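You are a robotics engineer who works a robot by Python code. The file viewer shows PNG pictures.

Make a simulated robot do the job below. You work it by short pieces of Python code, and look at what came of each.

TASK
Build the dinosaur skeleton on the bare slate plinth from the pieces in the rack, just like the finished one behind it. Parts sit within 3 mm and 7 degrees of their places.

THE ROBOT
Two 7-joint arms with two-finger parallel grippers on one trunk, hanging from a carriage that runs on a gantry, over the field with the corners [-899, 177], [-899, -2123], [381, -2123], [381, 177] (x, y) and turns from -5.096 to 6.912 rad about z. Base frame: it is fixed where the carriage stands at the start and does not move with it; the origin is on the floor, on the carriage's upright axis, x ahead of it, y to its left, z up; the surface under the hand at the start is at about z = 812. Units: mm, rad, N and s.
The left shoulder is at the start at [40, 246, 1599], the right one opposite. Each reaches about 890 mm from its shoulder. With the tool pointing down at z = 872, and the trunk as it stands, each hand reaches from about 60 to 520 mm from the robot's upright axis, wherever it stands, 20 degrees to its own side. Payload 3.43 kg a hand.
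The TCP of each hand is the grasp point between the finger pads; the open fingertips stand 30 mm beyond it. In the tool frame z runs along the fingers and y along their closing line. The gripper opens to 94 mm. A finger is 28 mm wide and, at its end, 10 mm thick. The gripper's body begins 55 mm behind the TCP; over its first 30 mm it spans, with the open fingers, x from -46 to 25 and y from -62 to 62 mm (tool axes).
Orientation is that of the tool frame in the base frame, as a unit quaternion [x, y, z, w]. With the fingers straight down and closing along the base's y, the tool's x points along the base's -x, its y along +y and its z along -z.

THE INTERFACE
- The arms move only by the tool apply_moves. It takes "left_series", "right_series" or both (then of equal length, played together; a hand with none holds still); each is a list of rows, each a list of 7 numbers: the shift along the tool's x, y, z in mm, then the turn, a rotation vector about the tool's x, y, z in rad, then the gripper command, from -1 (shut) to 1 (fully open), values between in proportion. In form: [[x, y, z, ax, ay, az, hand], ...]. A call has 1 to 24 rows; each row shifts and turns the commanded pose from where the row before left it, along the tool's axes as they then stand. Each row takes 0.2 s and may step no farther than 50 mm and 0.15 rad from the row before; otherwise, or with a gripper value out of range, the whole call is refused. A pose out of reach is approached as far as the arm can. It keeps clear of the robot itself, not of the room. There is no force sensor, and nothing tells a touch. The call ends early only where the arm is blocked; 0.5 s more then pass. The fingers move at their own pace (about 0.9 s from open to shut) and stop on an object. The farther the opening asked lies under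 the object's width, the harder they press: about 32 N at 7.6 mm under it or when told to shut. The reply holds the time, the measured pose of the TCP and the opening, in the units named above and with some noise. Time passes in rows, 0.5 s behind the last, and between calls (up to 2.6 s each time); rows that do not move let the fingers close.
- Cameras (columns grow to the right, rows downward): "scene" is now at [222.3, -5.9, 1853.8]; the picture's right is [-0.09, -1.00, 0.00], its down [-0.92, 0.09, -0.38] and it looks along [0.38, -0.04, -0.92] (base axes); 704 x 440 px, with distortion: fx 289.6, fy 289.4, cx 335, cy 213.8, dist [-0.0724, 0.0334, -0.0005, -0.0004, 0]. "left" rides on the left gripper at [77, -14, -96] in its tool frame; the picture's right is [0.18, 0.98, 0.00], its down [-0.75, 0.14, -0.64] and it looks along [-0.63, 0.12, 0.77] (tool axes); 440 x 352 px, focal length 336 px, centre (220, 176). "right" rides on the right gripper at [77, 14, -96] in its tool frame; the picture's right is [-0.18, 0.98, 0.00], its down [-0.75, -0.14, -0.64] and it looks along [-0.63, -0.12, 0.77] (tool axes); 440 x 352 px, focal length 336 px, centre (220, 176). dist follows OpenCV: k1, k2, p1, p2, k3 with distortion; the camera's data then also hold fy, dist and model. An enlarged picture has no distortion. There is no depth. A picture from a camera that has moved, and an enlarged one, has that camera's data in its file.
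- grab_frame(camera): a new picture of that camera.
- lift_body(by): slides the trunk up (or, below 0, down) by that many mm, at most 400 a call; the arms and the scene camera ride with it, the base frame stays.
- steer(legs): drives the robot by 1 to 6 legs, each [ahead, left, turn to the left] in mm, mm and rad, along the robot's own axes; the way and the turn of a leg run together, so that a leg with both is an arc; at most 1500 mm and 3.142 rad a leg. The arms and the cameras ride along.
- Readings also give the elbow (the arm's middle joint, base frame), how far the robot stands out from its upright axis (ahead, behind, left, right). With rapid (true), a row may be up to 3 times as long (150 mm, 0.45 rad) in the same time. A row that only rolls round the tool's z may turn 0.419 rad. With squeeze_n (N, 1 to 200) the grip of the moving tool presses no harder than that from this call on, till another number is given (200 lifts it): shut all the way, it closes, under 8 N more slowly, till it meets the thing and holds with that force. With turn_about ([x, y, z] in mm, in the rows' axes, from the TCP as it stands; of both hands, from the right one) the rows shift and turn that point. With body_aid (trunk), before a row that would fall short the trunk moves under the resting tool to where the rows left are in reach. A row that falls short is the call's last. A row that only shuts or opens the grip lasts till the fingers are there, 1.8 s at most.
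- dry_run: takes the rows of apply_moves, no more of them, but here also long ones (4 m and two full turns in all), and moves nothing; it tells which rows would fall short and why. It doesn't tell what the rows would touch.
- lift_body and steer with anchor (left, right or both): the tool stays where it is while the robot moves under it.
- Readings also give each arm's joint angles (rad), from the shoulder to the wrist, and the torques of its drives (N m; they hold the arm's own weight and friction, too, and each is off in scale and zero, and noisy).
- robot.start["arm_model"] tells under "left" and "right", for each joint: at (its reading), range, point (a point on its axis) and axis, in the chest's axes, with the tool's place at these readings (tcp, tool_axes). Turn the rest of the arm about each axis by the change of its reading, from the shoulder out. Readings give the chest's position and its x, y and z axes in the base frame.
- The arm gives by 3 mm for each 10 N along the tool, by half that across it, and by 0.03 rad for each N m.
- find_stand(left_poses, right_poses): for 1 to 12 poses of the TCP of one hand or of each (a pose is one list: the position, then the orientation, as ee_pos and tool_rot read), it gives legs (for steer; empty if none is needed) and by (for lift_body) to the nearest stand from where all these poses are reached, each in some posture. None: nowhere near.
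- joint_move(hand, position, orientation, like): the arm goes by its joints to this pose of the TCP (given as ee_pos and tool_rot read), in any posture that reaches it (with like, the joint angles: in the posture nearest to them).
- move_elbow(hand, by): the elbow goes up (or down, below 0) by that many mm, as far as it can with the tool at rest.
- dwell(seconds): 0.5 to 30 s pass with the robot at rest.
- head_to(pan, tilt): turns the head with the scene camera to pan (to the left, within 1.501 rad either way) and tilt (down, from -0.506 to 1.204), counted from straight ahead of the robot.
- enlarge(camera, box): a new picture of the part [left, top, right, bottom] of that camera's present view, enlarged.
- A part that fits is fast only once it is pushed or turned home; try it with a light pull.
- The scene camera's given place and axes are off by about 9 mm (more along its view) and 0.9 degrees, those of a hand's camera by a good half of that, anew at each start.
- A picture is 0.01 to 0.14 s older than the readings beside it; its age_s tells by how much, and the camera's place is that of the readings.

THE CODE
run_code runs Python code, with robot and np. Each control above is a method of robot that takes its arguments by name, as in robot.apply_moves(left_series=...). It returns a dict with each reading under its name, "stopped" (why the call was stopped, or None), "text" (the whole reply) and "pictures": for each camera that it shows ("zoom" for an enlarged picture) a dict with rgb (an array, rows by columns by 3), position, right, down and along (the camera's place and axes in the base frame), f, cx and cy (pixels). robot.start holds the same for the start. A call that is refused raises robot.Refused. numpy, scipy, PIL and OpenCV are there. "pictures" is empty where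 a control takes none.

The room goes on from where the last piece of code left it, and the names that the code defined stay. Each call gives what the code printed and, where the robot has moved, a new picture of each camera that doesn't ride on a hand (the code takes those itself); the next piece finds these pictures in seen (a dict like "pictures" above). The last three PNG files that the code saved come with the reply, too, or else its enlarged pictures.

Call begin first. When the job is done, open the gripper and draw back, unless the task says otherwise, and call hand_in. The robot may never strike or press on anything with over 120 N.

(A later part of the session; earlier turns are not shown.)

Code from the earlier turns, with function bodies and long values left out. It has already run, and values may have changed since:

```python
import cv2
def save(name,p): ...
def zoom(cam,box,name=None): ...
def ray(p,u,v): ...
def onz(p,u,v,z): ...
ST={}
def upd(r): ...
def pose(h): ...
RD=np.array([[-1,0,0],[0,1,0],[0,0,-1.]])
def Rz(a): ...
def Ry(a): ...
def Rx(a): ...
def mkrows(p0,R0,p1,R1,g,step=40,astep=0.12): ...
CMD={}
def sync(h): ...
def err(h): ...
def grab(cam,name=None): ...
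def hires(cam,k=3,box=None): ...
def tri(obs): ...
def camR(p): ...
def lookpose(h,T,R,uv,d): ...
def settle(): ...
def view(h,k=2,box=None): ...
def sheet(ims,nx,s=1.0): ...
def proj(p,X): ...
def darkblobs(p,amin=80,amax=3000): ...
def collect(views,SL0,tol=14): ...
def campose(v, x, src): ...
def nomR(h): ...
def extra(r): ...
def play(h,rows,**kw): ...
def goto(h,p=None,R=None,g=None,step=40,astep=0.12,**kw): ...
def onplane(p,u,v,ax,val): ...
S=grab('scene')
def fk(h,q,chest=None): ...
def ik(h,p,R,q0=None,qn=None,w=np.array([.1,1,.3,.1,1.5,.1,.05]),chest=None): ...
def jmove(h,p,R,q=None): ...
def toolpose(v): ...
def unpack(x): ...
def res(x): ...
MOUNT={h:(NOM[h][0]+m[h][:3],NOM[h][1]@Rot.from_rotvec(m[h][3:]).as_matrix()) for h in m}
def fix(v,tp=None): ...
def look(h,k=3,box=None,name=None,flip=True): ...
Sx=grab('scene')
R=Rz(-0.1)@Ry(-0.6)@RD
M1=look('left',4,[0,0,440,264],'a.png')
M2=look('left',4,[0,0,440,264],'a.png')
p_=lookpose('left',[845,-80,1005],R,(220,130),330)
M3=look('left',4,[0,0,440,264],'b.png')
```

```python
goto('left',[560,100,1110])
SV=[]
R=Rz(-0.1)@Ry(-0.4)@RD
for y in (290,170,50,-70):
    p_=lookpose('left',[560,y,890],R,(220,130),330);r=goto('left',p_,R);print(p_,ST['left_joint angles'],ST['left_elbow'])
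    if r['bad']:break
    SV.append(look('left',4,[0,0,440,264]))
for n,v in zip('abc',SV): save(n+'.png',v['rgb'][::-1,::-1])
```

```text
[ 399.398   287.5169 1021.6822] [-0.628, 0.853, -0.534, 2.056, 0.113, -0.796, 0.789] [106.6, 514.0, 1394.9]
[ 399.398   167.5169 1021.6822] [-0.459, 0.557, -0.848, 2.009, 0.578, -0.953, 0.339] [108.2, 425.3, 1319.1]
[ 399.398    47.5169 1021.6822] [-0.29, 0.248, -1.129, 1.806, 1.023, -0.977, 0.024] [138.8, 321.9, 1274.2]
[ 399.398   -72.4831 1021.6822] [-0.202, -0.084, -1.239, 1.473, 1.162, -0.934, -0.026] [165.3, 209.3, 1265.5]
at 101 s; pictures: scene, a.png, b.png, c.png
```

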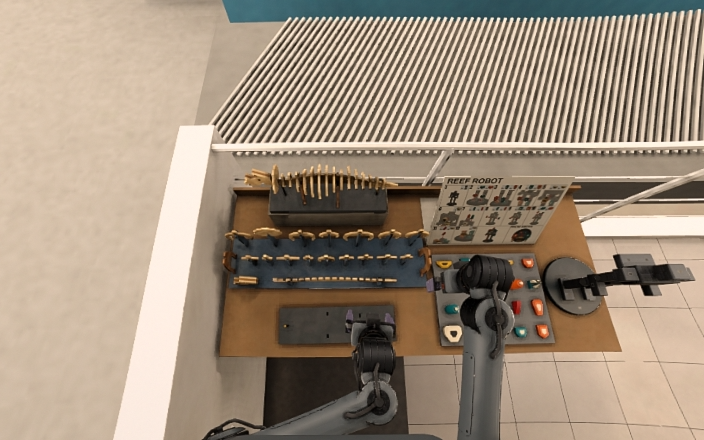

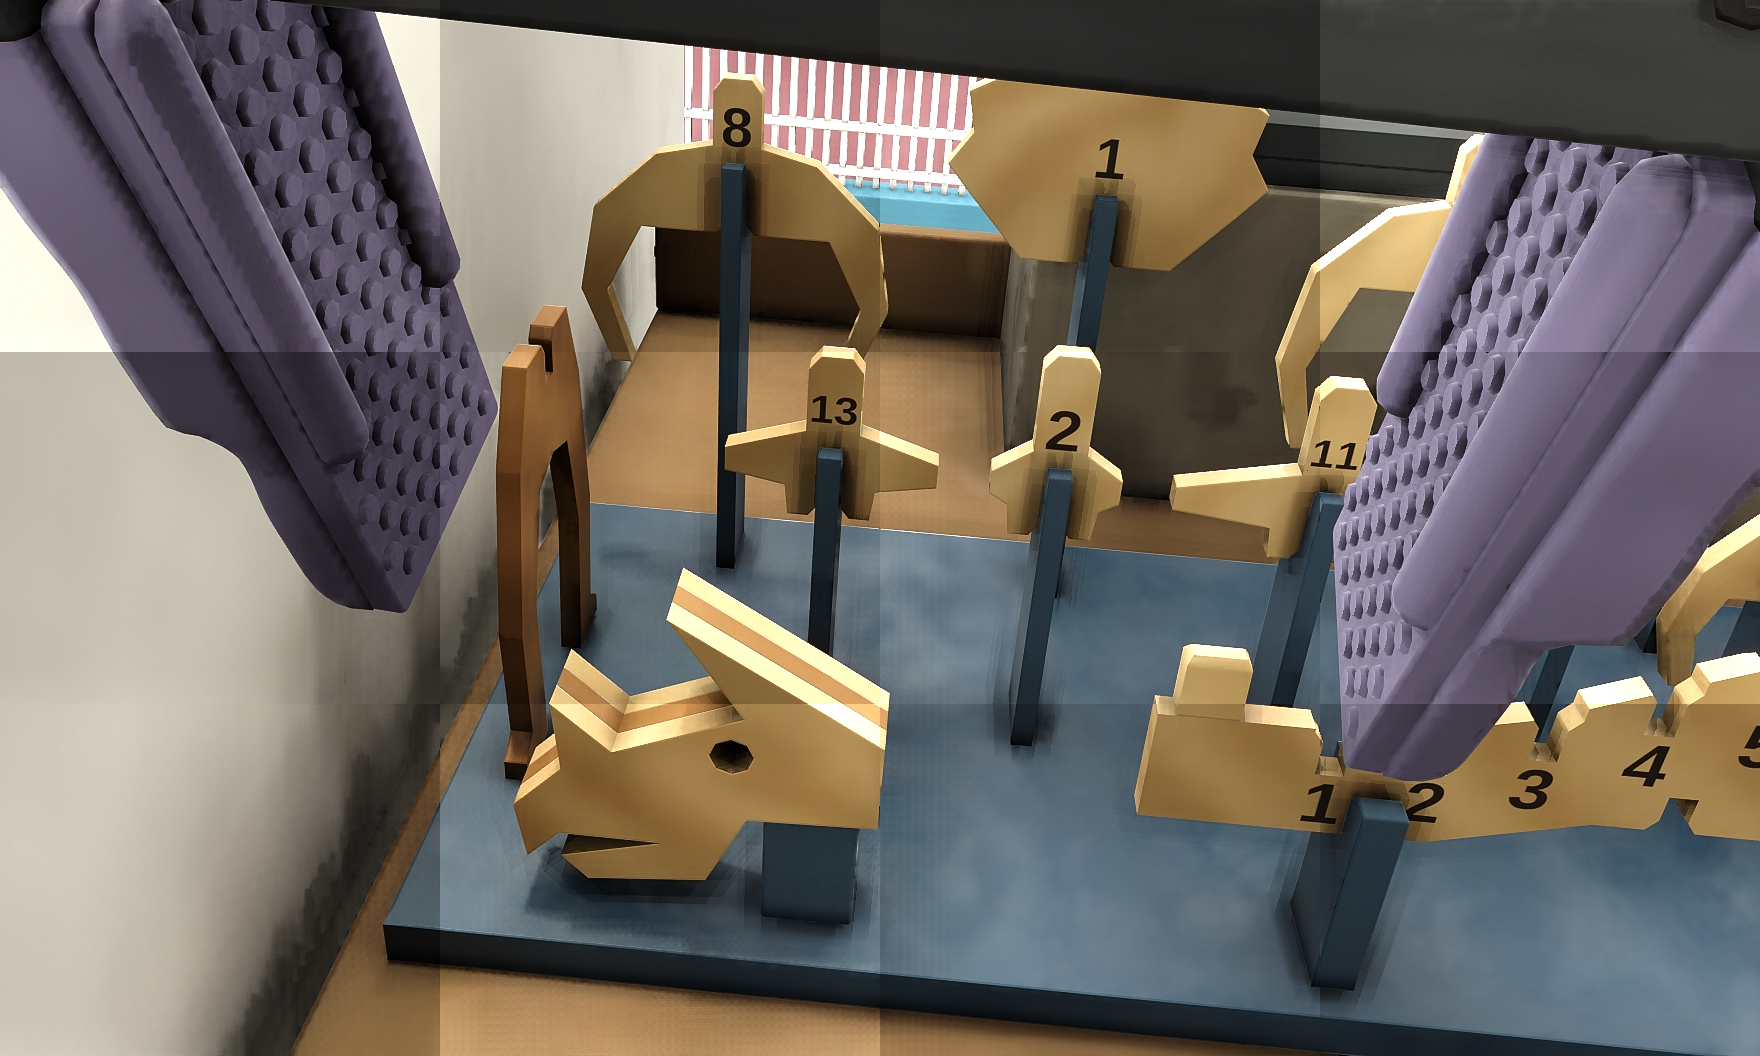

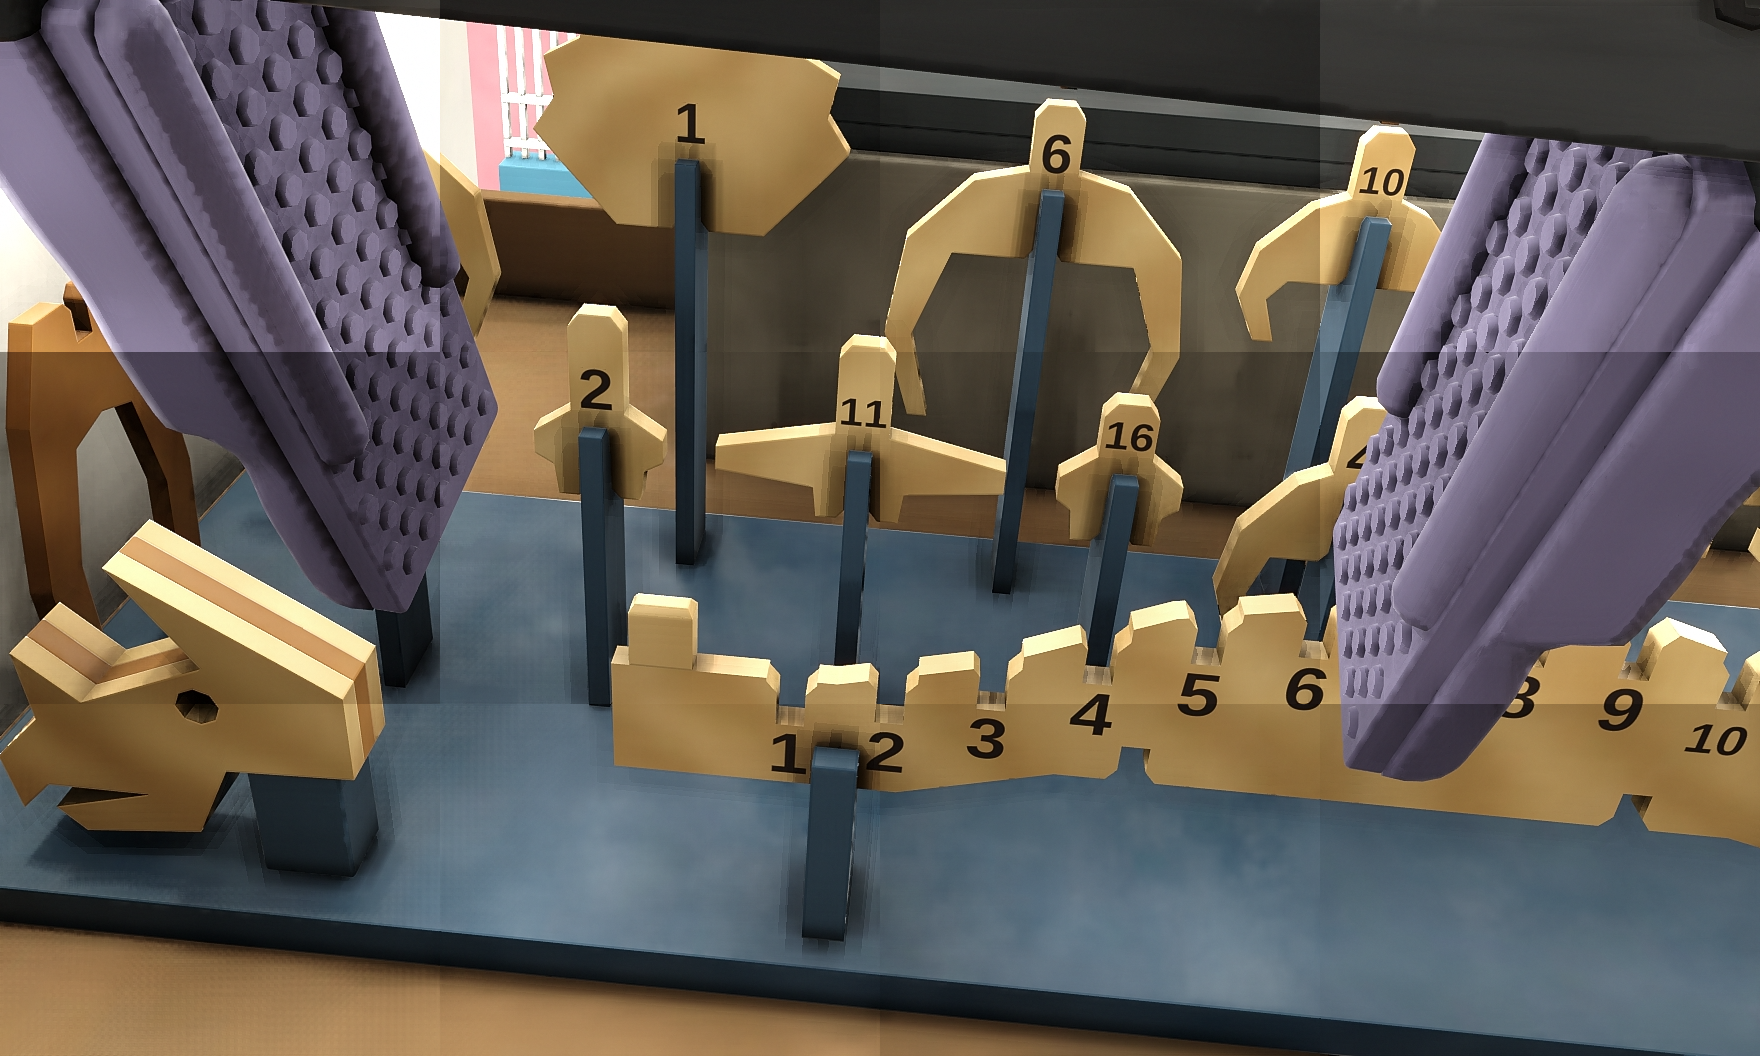

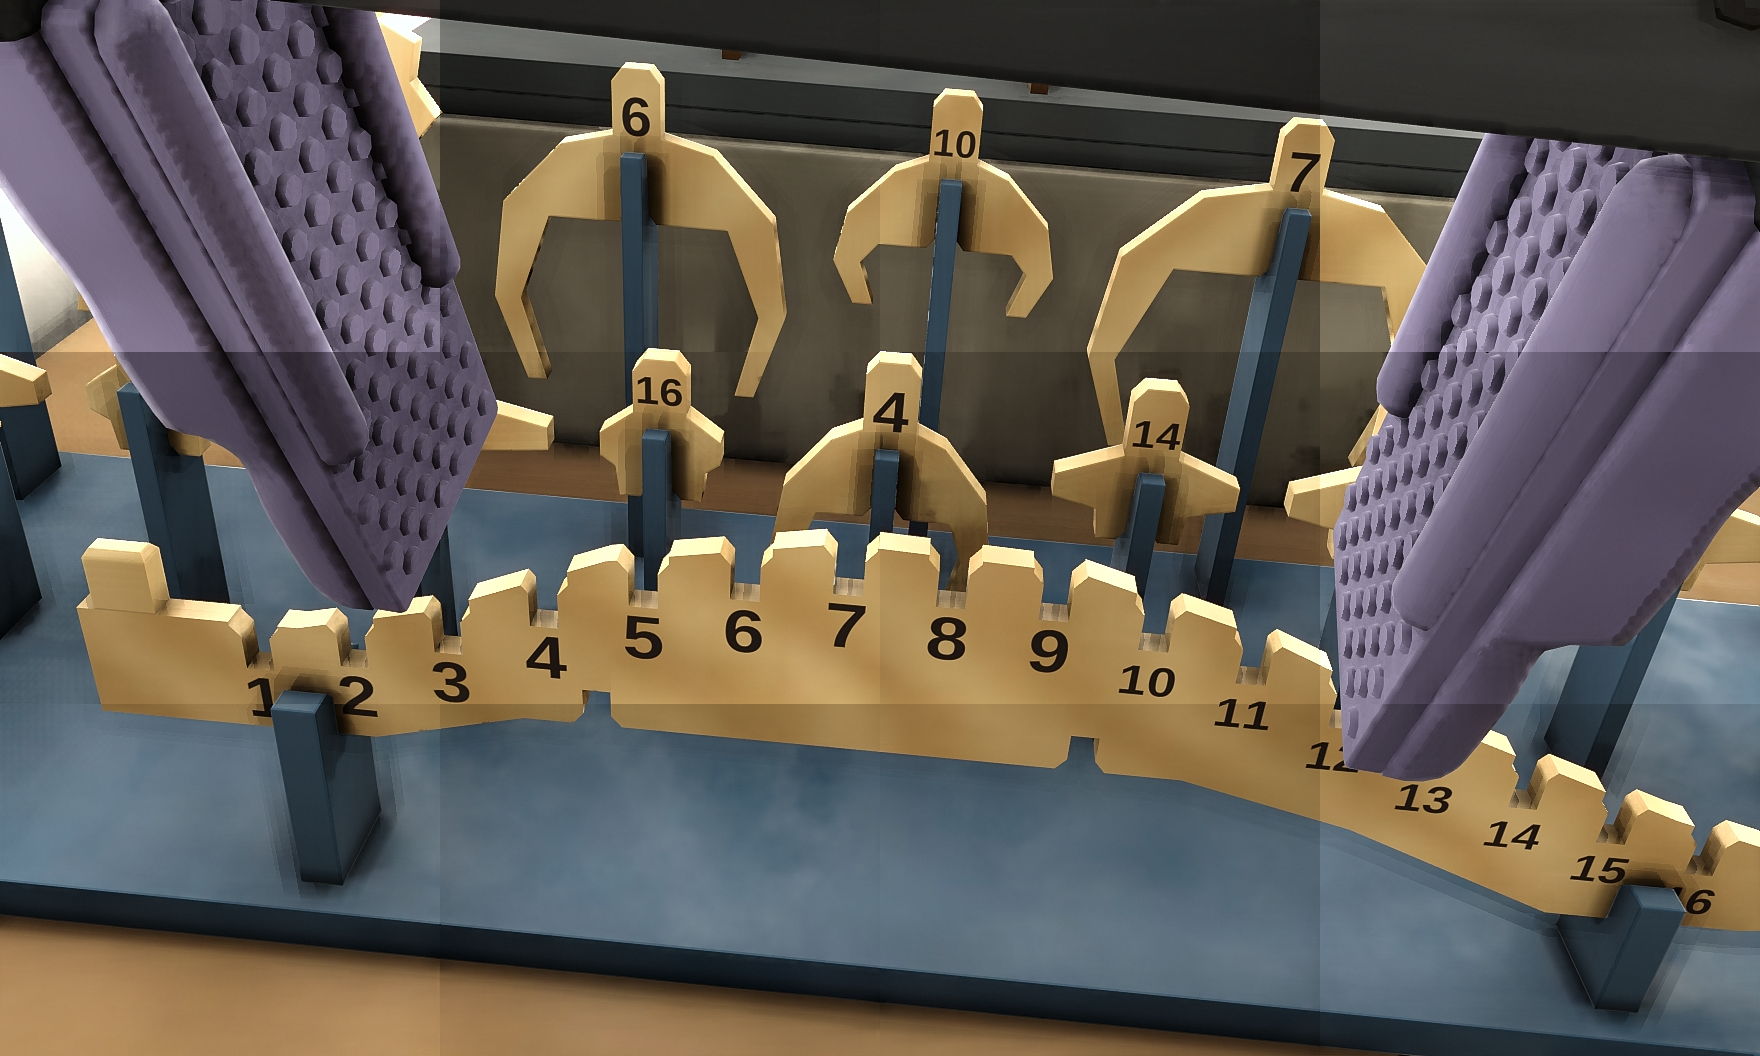

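```python
def flip(v):
    w=dict(v);H,W=v['rgb'].shape[:2];w['rgb']=np.ascontiguousarray(v['rgb'][::-1,::-1]);w['right']=-v['right'];w['down']=-v['down'];w['cx']=W-v['cx'];w['cy']=H-v['cy'];w['flipped']=True;return w
def look(h,k=3,box=None,name=None):
    v=flip(fix(view(h,k,box)))
    if name: save(name,v)
    return v
M1,M2,M3=map(flip,(M1,M2,M3));SV=list(map(flip,SV));save('a.png',SV[3])
goto('left',[430,100,1070]);jmove('left',[500,220,1090],RD)
R=Rz(0.1)@Ry(-0.4)@RD
for y in (-260,-140):
    p_=lookpose('right',[560,y,890],R,(220,130),330);r=goto('right',p_,R);print(p_,ST['right_joint angles'],ST['right_elbow'])
    if r['bad']:break
    SV.append(look('right',4,[0,0,440,264]))
save('b.png',SV[4]);save('c.png',SV[5])
```

```text
ik [-0.33  0.05 -0.15  2.02 -0.   -1.69  0.16] 0.0
(array([ 1.2, -0.8,  0. ]), array([ 0.002, -0.004, -0.002])) [-0.328, 0.056, -0.157, 2.025, -0.005, -1.691, 0.171]
!! right None ["right hand out of reach, approached as far as the arm can: row 2 (row 2: the arm would meet the robot's body; short by 20.0 mm and 0.07 rad)"]
resync right (array([ 53.73, -15.04,  54.62]), array([-0.015 ,  0.2675, -0.0711]))
[ 399.8675 -258.1575 1020.8804] [-0.52, -0.195, 0.251, 2.128, -0.061, -1.452, -0.281] [84.4, -169.0, 1289.7]
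Traceback (most recent call last):
  File "code26", line 15, in <module>
    save('b.png',SV[4]);save('c.png',SV[5])
                 ~~^^^
IndexError: list index out of range
at 105 s; pictures: scene, a.png
```

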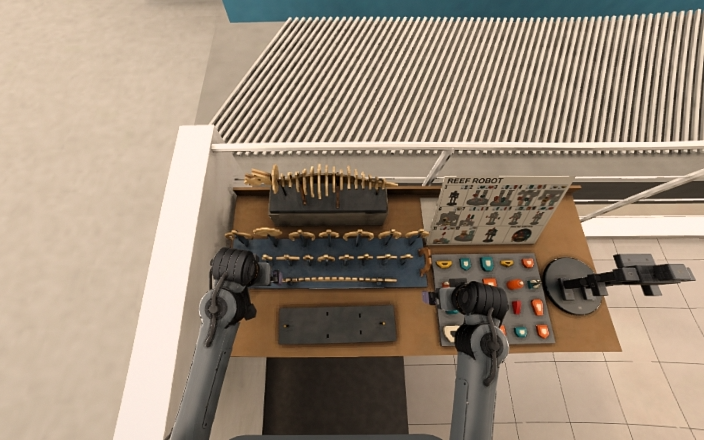

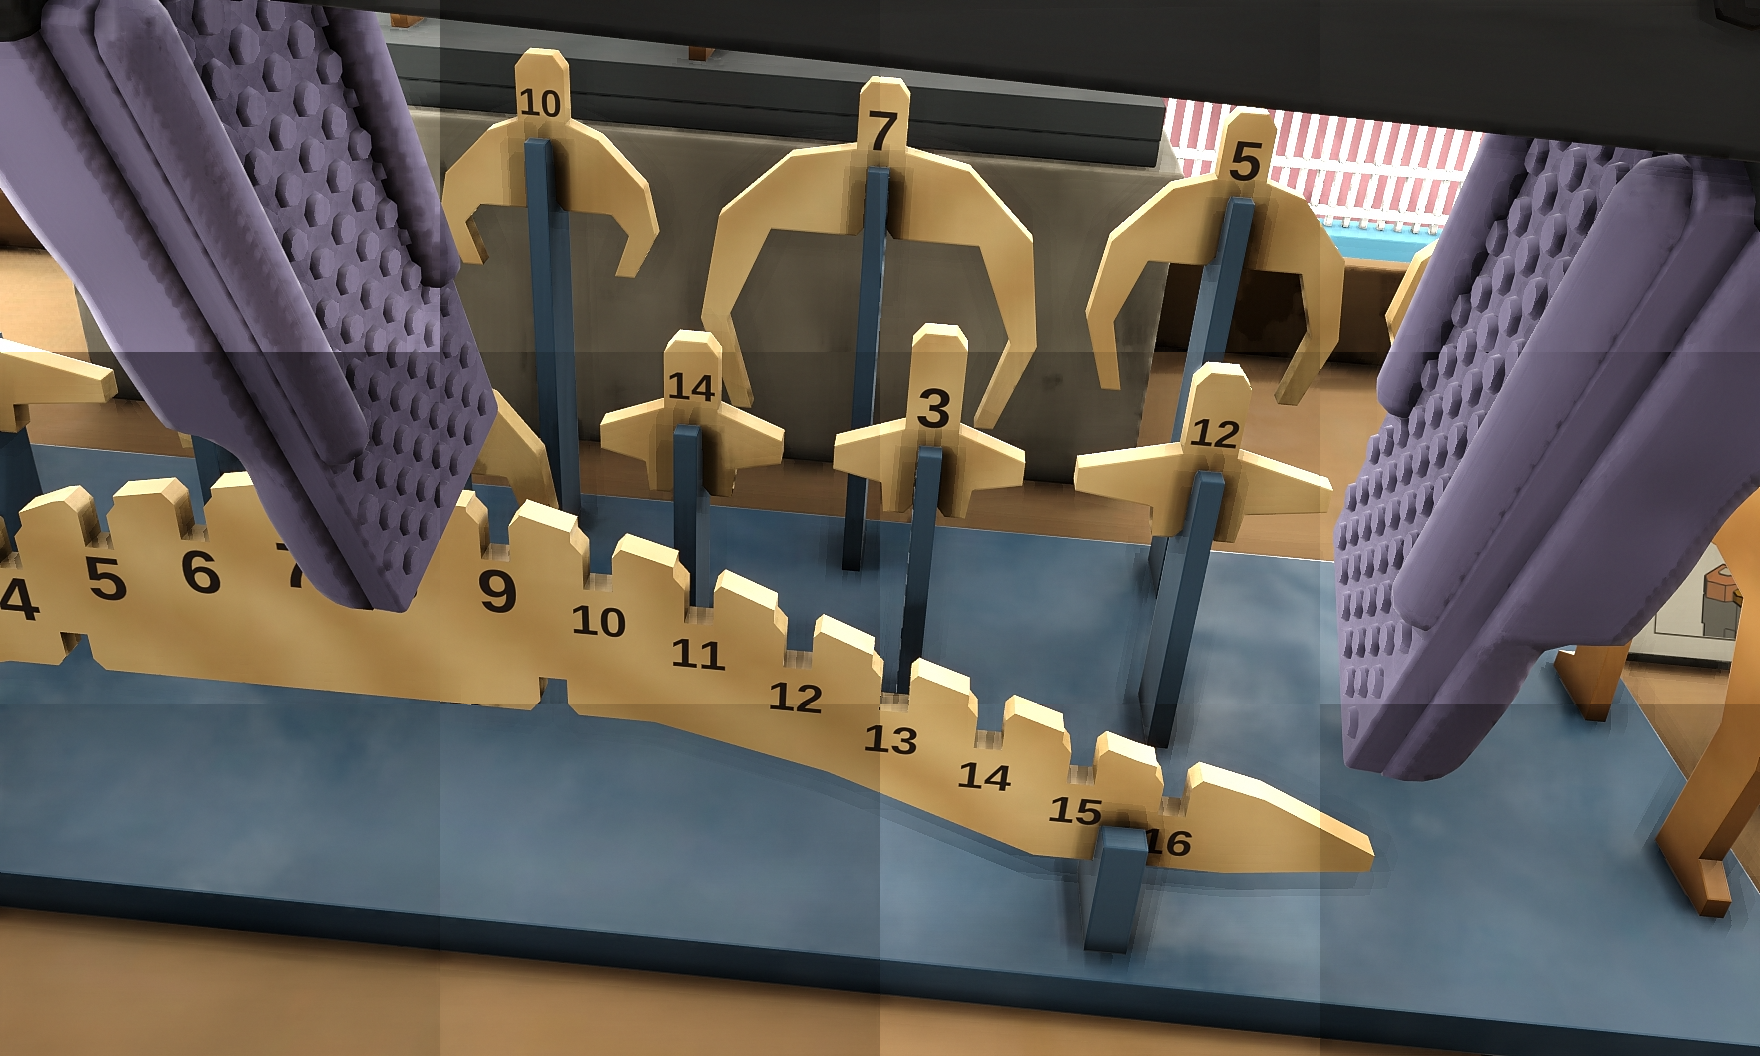

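```python
QN=np.array([0.0,0.35,-0.2,1.6,0.0,-1.4,0.0])
p_=lookpose('right',[560,-250,890],R,(220,130),330)
q,e=ik('right',p_,R);print(q,e,fk('right',q)[2][3])
r=jmove('right',p_,R,q)
SV.append(look('right',4,[0,0,440,264],'a.png'))
p_=lookpose('right',[560,-140,890],R,(220,130),330);r=goto('right',p_,R);print(p_,ST['right_joint angles'],ST['right_elbow'])
SV.append(look('right',4,[0,0,440,264],'b.png'))
```

```text
[-0.8011  0.4207 -0.1424  2.0552 -0.0714 -0.8042  0.4025] 0.0026266905017940166 [  20.1818 -361.2278 1358.6635]
(array([-0.47,  2.06,  0.62]), array([-0.0035,  0.0027, -0.0027])) [-0.803, 0.407, -0.134, 2.051, -0.07, -0.805, 0.386]
[ 399.8675 -138.1575 1020.8804] [-0.684, 0.264, -0.492, 2.009, 0.447, -0.869, 0.014] [33.2, -302.5, 1325.4]
at 109 s; pictures: scene, a.png, b.png
```

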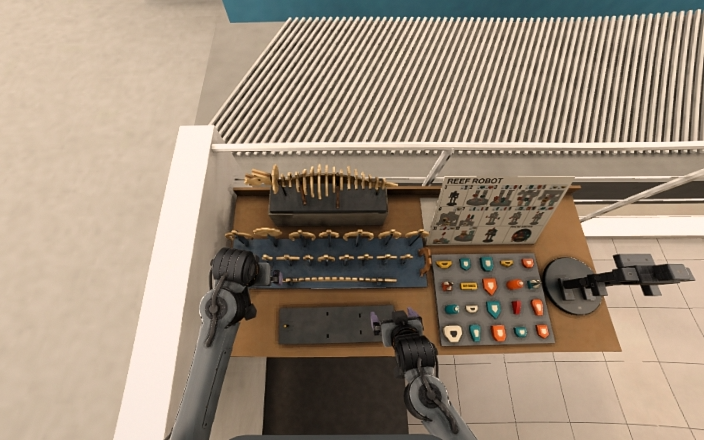

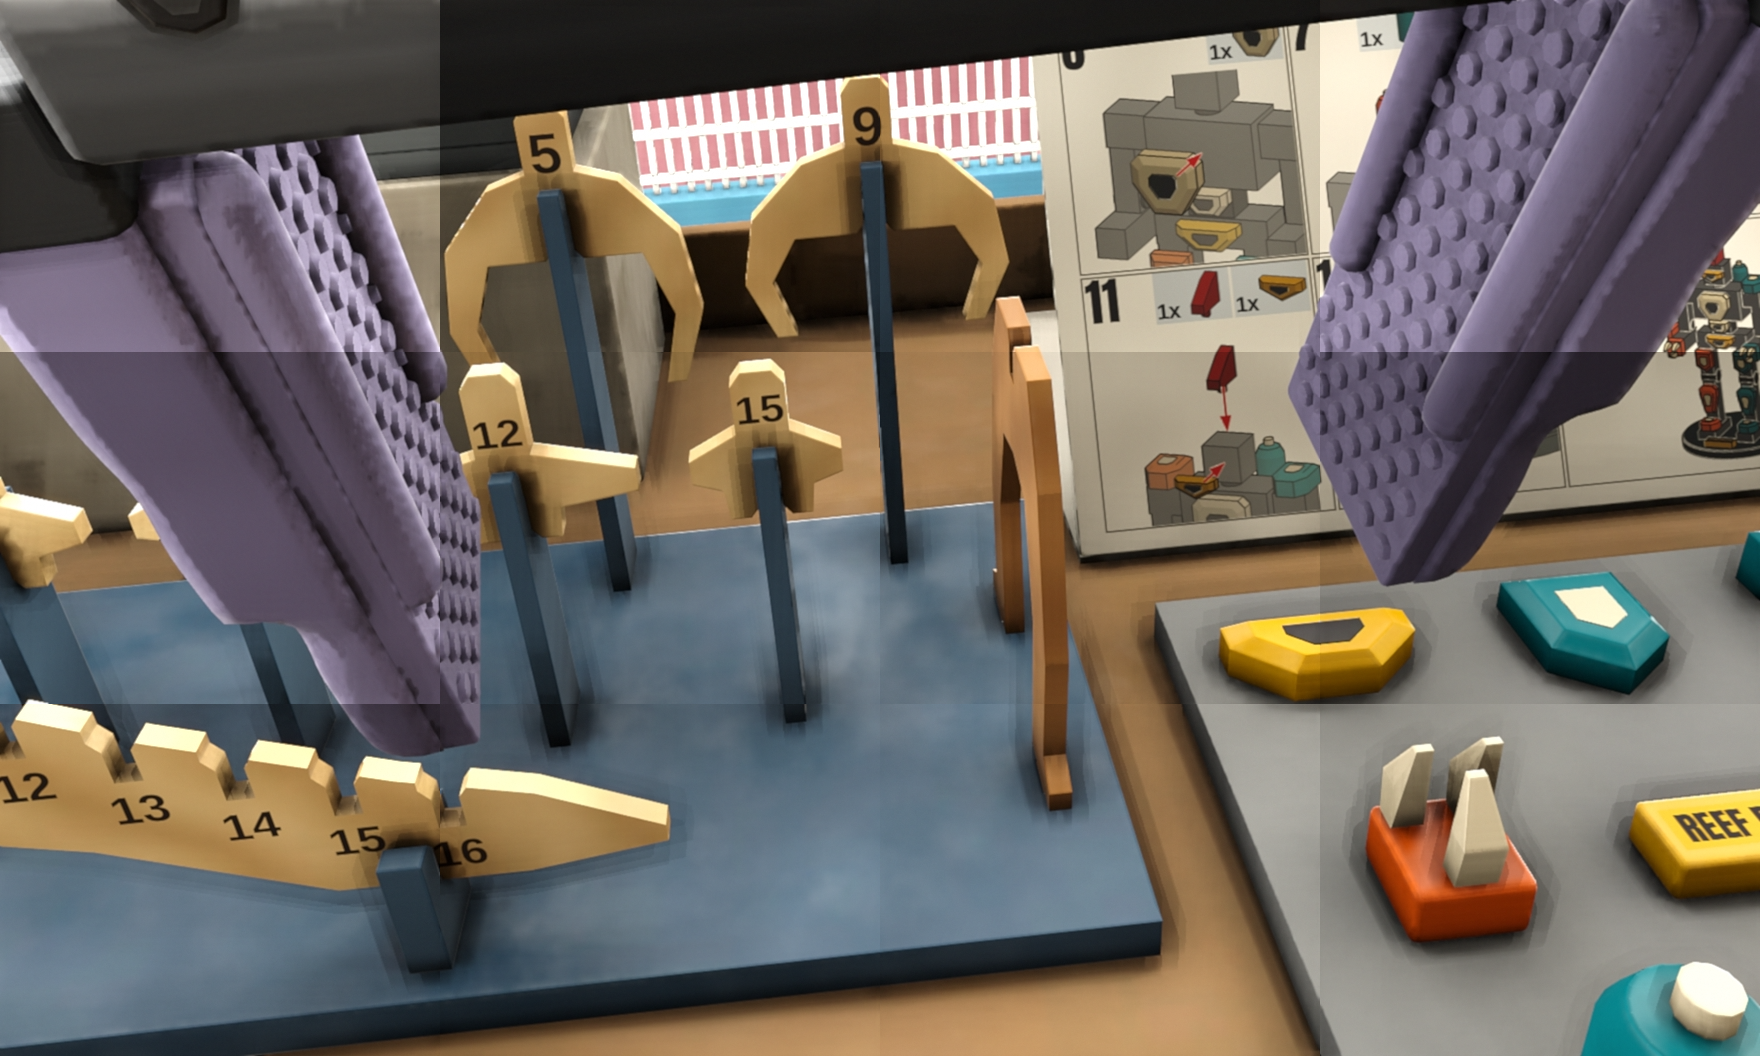

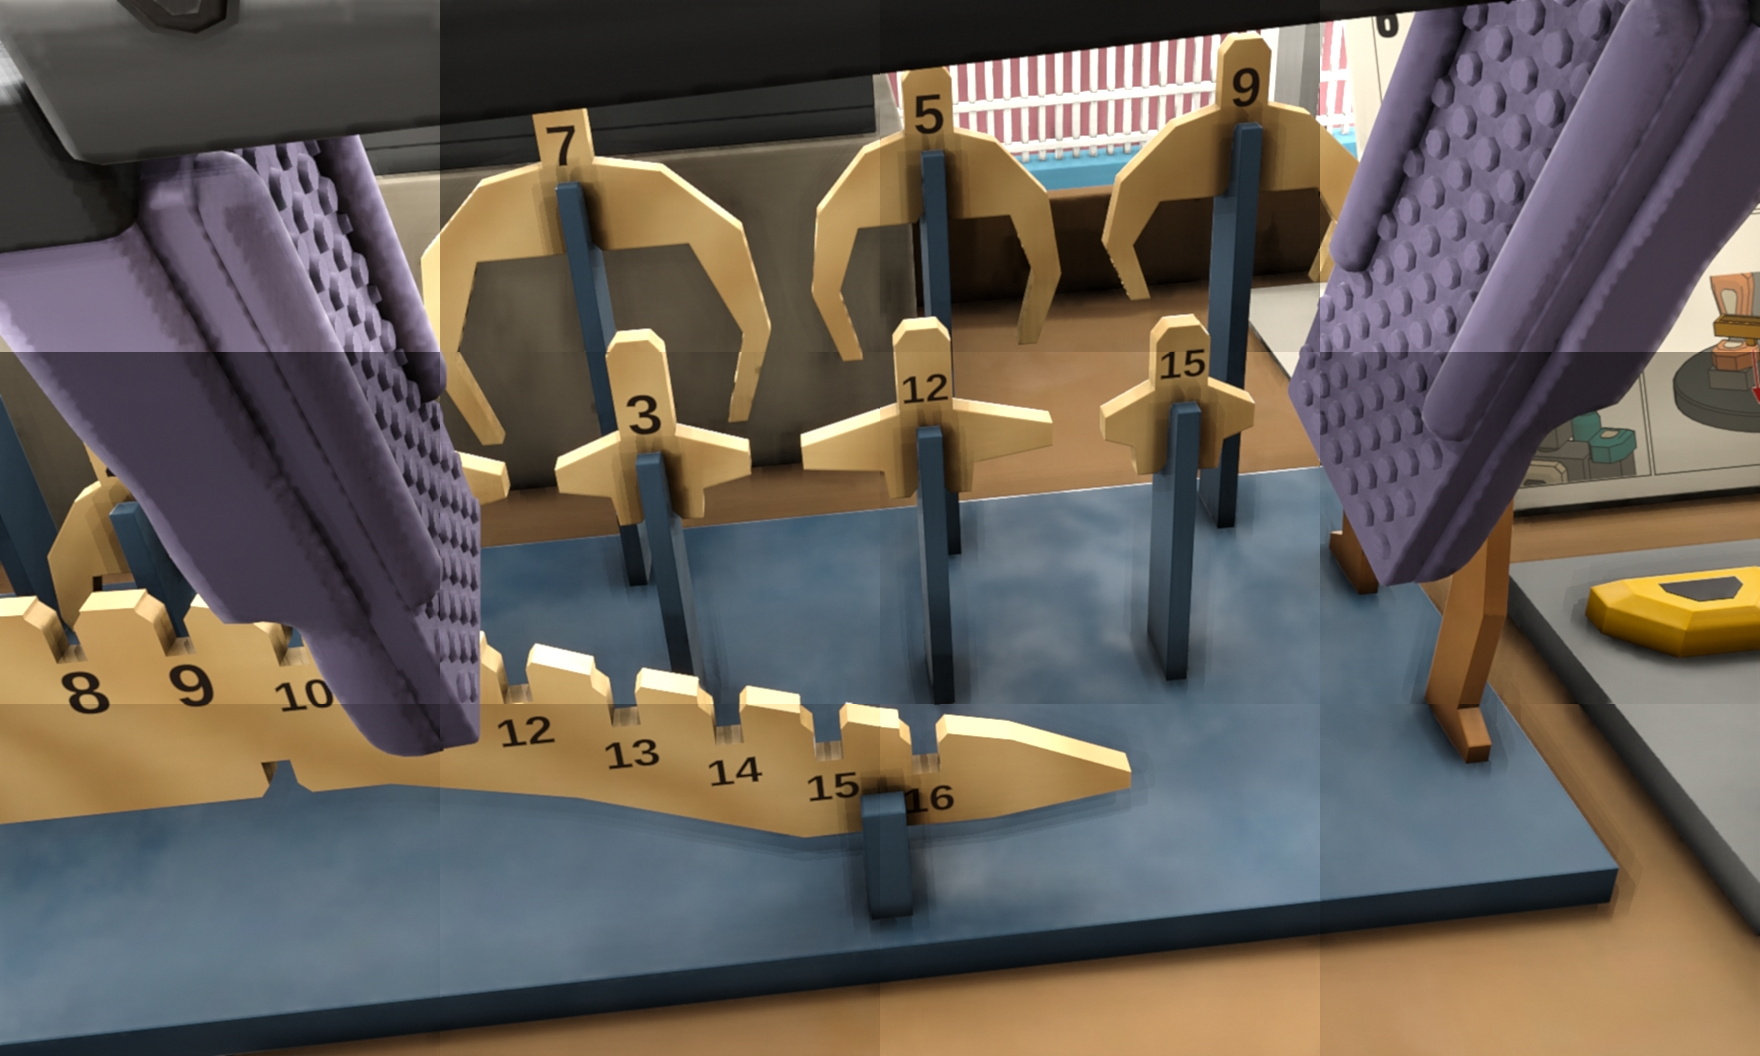

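```python
OB=[{'r8':(737,128),'r1':(1110,159),'r13':(834,410),'r2':(1062,431),'r11':(1334,455),'s2':(1425,803),'s3':(1531,790),'s4':(1645,765)},
{'r1':(690,124),'r6':(1056,154),'r10':(1381,182),'r2':(596,389),'r11':(862,413),'r16':(1129,437),'s2':(886,752),'s3':(986,739),'s4':(1091,714),'s5':(1198,694),'s6':(1304,689),'s9':(1620,709),'s10':(1716,740)},
{'r6':(635,117),'r10':(954,143),'r7':(1303,172),'r16':(659,391),'r4':(890,412),'r14':(1156,435),'s2':(357,696),'s3':(451,682),'s4':(546,657),'s5':(643,637),'s6':(743,631),'s7':(845,625),'s8':(946,638),'s9':(1048,651),'s10':(1147,681),'s11':(1242,714),'s13':(1423,799),'s14':(1511,835),'s15':(1599,869)},
{'r10':(540,103),'r7':(882,130),'r5':(1245,161),'r14':(691,386),'r3':(933,408),'r12':(1215,433),'s5':(106,579),'s6':(201,572),'s9':(497,591),'s10':(599,621),'s11':(698,654),'s12':(796,697),'s13':(890,739),'s14':(984,776),'s15':(1075,810)},
{'r5':(544,153),'r9':(866,126),'r12':(497,434),'r15':(759,409),'s13':(143,808),'s14':(252,826),'s15':(357,840)},
{'r7':(561,145),'r5':(928,114),'r9':(1245,87),'r3':(643,414),'r12':(924,388),'r15':(1182,364),'s8':(85,693),'s9':(191,685),'s12':(526,731),'s13':(632,753),'s14':(735,771),'s15':(833,786)}]
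names=sorted({k for o in OB for k in o},key=lambda k:(k[0],int(k[1:])))
PT={}
for k in names:
    o=[(v,ob[k]) for v,ob in zip(SV,OB) if k in ob]
    if len(o)>1:
        X,e=tri(o);PT[k]=X;print(k,X.round(1),e)
```

```text
r1 [664.7 236.9 960.2] [0.19, 0.19]
r2 [594.7 248.1 909.7] [0.3, 0.3]
r3 [593.8 -80.7 910.5] [0.16, 0.16]
r5 [ 660.4 -163.3  961.9] [0.23, 0.17, 0.3]
r6 [662.  131.6 961.8] [0.3, 0.3]
r7 [661.7 -59.7 962. ] [0.84, 0.5, 0.38]
r9 [ 659.1 -254.6  962.2] [0.01, 0.01]
r10 [663.   39.4 961.2] [0.23, 0.94, 0.72]
r11 [593.9 178.9 910.3] [0.19, 0.19]
r12 [ 590.5 -152.5  912.3] [0.14, 0.06, 0.19]
r14 [593.4 -17.9 911.2] [0.57, 0.57]
r15 [ 589.8 -219.1  912.8] [0.01, 0.01]
r16 [592.6 110.5 911.6] [0.43, 0.43]
s2 [522.2 165.6 864.7] [0.36, 0.18, 0.44]
s3 [522.9 143.6 870.8] [0.35, 0.23, 0.53]
s4 [523.4 121.6 880.4] [0.25, 0.28, 0.44]
s5 [523.1  99.5 888.6] [0.11, 0.62, 0.64]
s6 [523.2  77.5 892.8] [0.14, 0.63, 0.5]
s8 [523.7  33.5 895.9] [0.45, 0.45]
s9 [522.8  11.3 895.5] [0.07, 0.61, 0.49, 0.12]
s10 [522.8 -10.9 889.8] [0.2, 0.63, 0.43]
s11 [523.1 -32.8 883.1] [0.5, 0.5]
s12 [523.3 -55.  872.8] [0.12, 0.12]
s13 [522.1 -76.9 864.5] [0.54, 0.34, 0.31, 0.37]
s14 [521.8 -98.9 856.3] [0.77, 0.28, 0.56, 0.55]
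s15 [ 521.4 -120.7  849. ] [0.72, 0.27, 0.48, 0.52]
at 109 s; pictures: none, as the robot has not moved
```

```python
def ortho(v,O,eu,ev,ur,vr,s=8,grid=10,lab=True):
    O,eu,ev=[np.array(a,float) for a in(O,eu,ev)]
    us=ur[0]+np.sign(ur[1]-ur[0])*(np.arange(int(abs(ur[1]-ur[0])*s))+.5)/s;vs=vr[0]+np.sign(vr[1]-vr[0])*(np.arange(int(abs(vr[1]-vr[0])*s))+.5)/s
    U,V=np.meshgrid(us,vs);X=O+U[...,None]*eu+V[...,None]*ev
    uv=(proj(v,X.reshape(-1,3))-0.5).reshape(*U.shape,2).astype(np.float32)
    im=cv2.remap(v['rgb'],uv[...,0],uv[...,1],cv2.INTER_CUBIC)
    if grid:
        ov=im.copy()
        gu=[a for a in np.arange(np.ceil(min(ur)/grid)*grid,max(ur)+1e-6,grid)];gv=[a for a in np.arange(np.ceil(min(vr)/grid)*grid,max(vr)+1e-6,grid)]
        for a in gu: x=int(round(abs(a-ur[0])*s-.5));cv2.line(ov,(x,0),(x,im.shape[0]),(0,255,0),1)
        for a in gv: y=int(round(abs(a-vr[0])*s-.5));cv2.line(ov,(0,y),(im.shape[1],y),(0,255,0),1)
        im=cv2.addWeighted(im,.65,ov,.35,0)
        if lab:
            for a in gu: x=int(abs(a-ur[0])*s);cv2.putText(im,'%g'%a,(x+2,12),0,.42,(255,0,0),1,cv2.LINE_AA)
            for a in gv: y=int(abs(a-vr[0])*s);cv2.putText(im,'%g'%a,(1,y-2),0,.42,(255,0,0),1,cv2.LINE_AA)
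    return im
ex,ey,ez=np.eye(3)
a=ortho(SV[1],[523,0,0],ey,ez,(240,80),(915,835),10)
b=ortho(SV[2],[523,0,0],ey,ez,(130,-30),(915,850),10)
c=ortho(SV[3],[522.3,0,0],ey,ez,(0,-200),(915,830),8)
save('a.png',a);save('b.png',b);save('c.png',c)
```

```text
at 109 s; pictures: a.png, b.png, c.png
```

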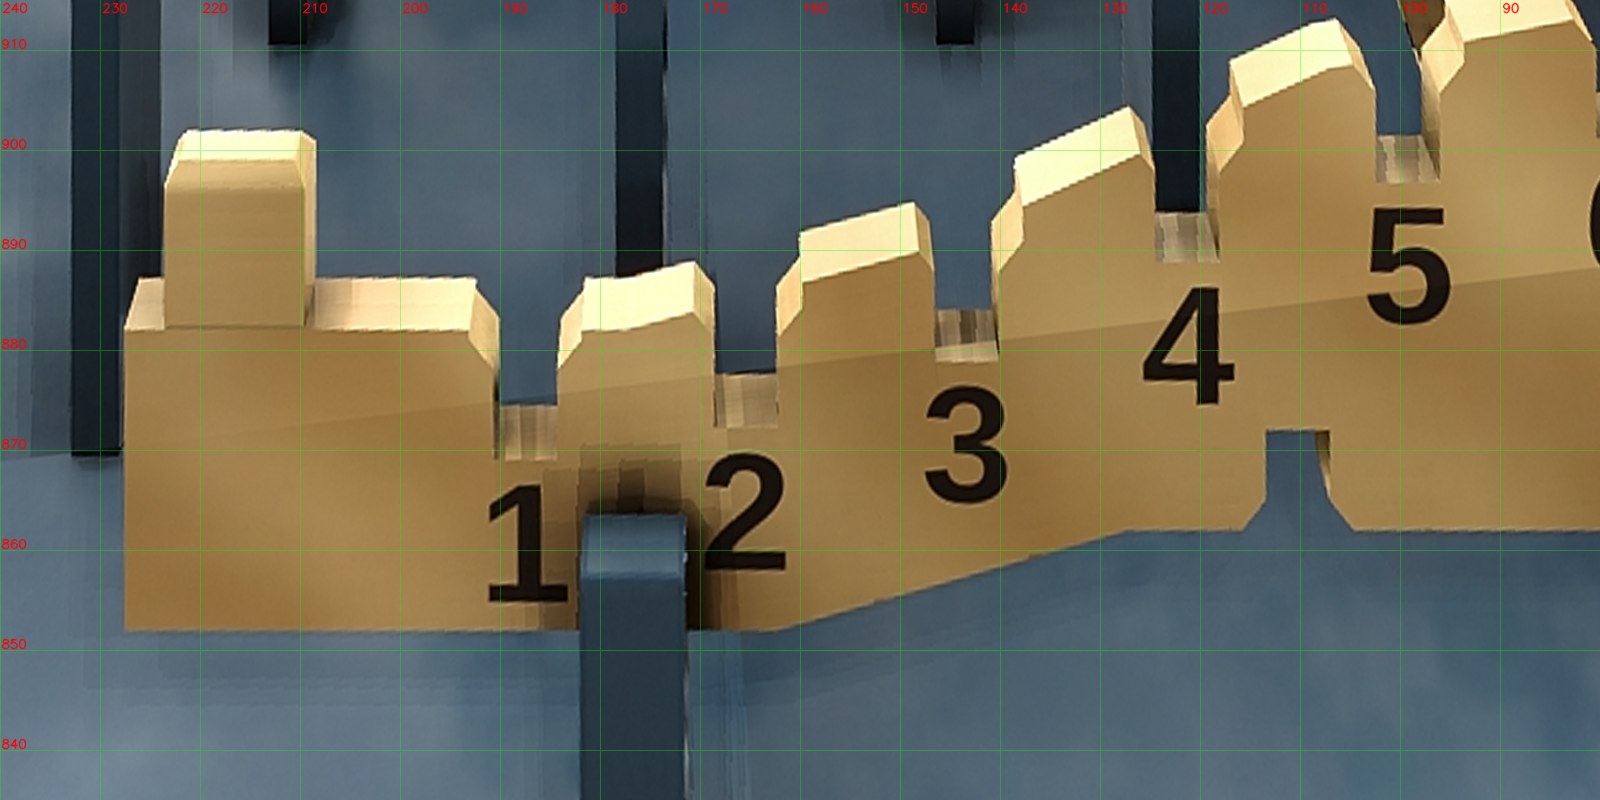

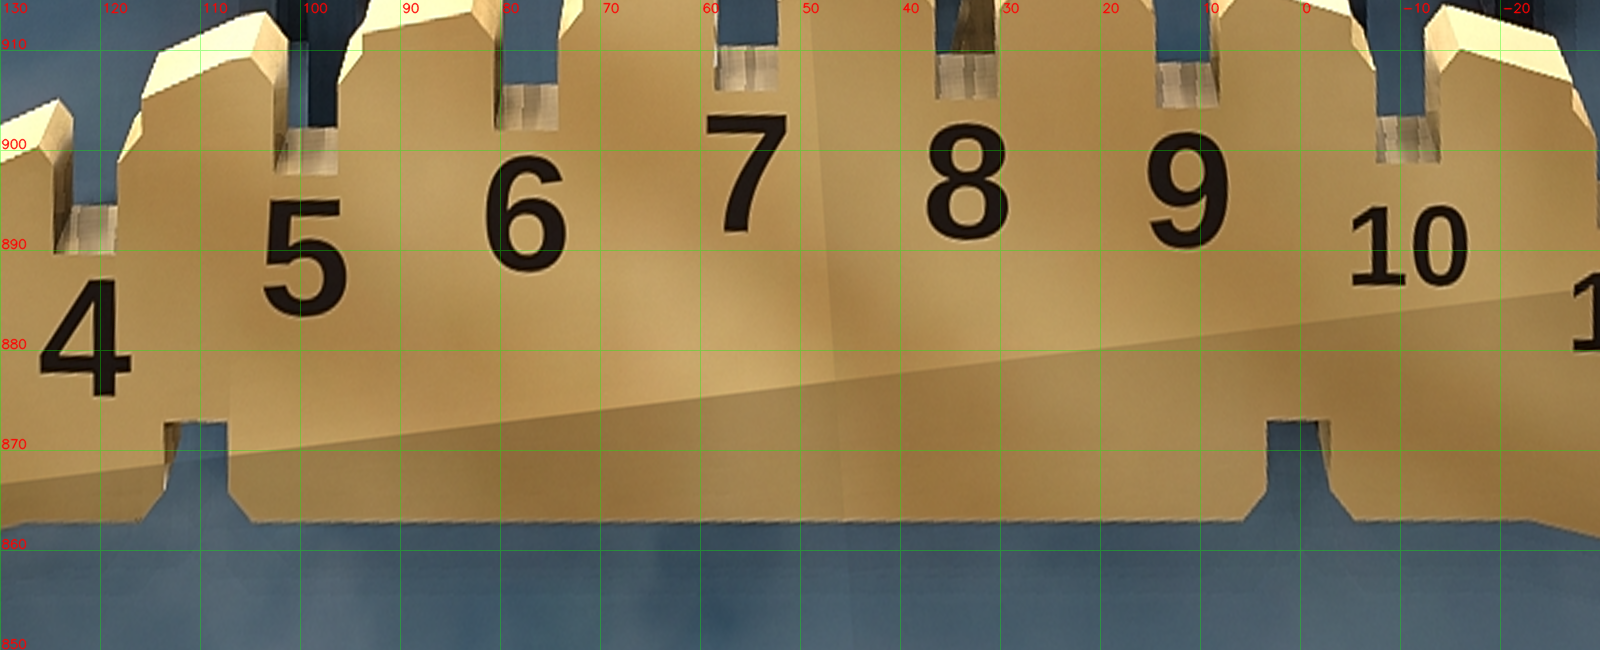

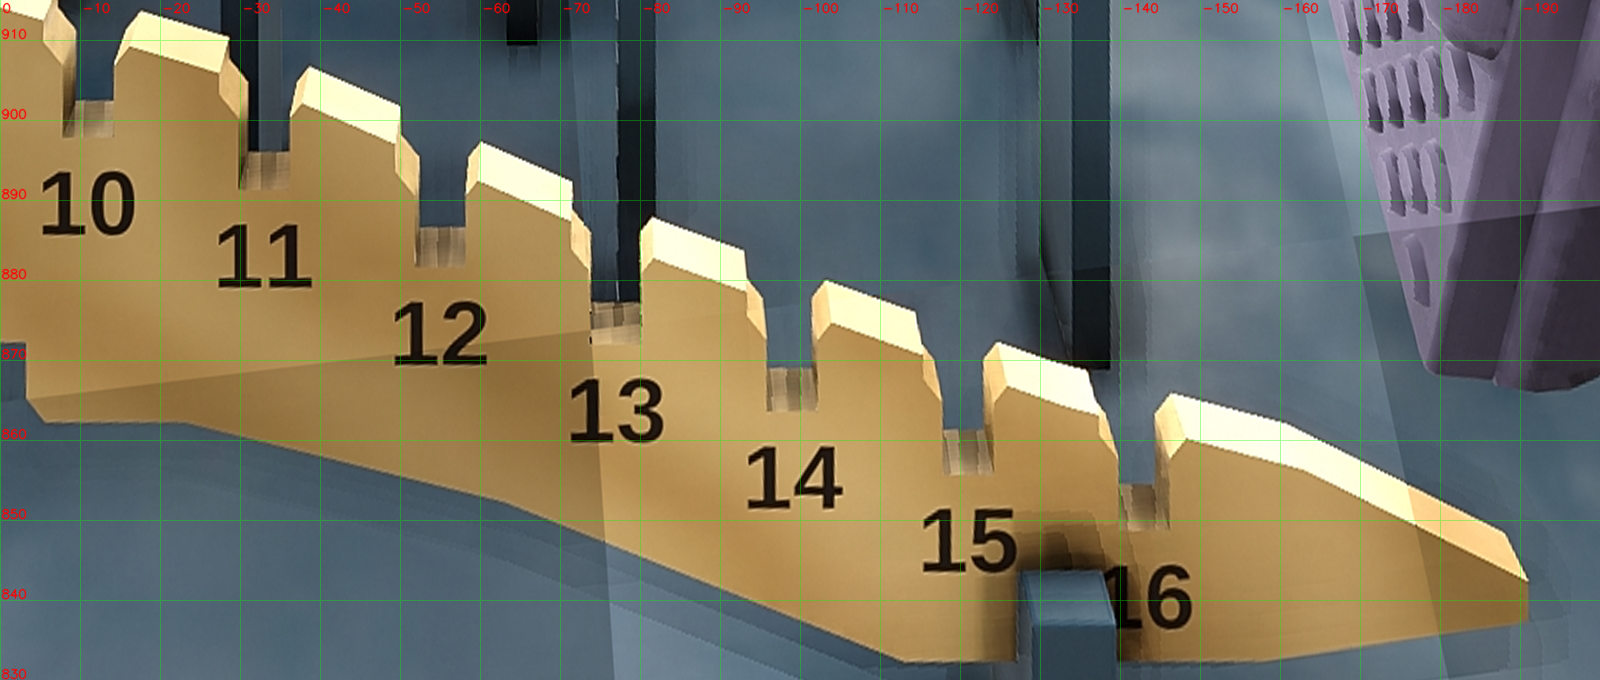

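```python
RB={k:PT['r%d'%k].copy() for k in range(1,17) if 'r%d'%k in PT}
RB[8]=onplane(SV[0],737,128,0,664.5);RB[13]=onplane(SV[0],834,410,0,594.5);RB[4]=onplane(SV[2],890,412,0,593)
best={1:1,2:1,3:3,4:2,5:5,6:2,7:3,8:0,9:4,10:2,11:1,12:5,13:0,14:3,15:5,16:2}
ims=[]
for k in range(1,17):
    X=RB[k];v=SV[best[k]];X=onplane(v,*OB[best[k]]['r%d'%k],0,X[0]);print(k,X.round(1))
    z0=902 if X[0]<620 else 952
    ims.append(ortho(v,[X[0],X[1],z0],ey,ez,(42,-42),(40,-30),5))
save('a.png',sheet(ims,4))
```

```text
1 [664.7 236.9 960.4]
2 [594.7 248.1 910.1]
3 [593.8 -80.7 910.3]
4 [593.   50.6 911.8]
5 [ 660.4 -163.6  961.9]
6 [662.  131.6 962.2]
7 [661.7 -59.9 961.5]
8 [664.5 344.2 959.8]
9 [ 659.1 -254.6  962.2]
10 [663.   39.6 962.2]
11 [593.9 178.9 910.5]
12 [ 590.5 -152.7  912.4]
13 [594.5 307.  909.7]
14 [593.4 -17.9 910.6]
15 [ 589.8 -219.1  912.8]
16 [592.6 110.5 912.1]
at 109 s; pictures: a.png
```

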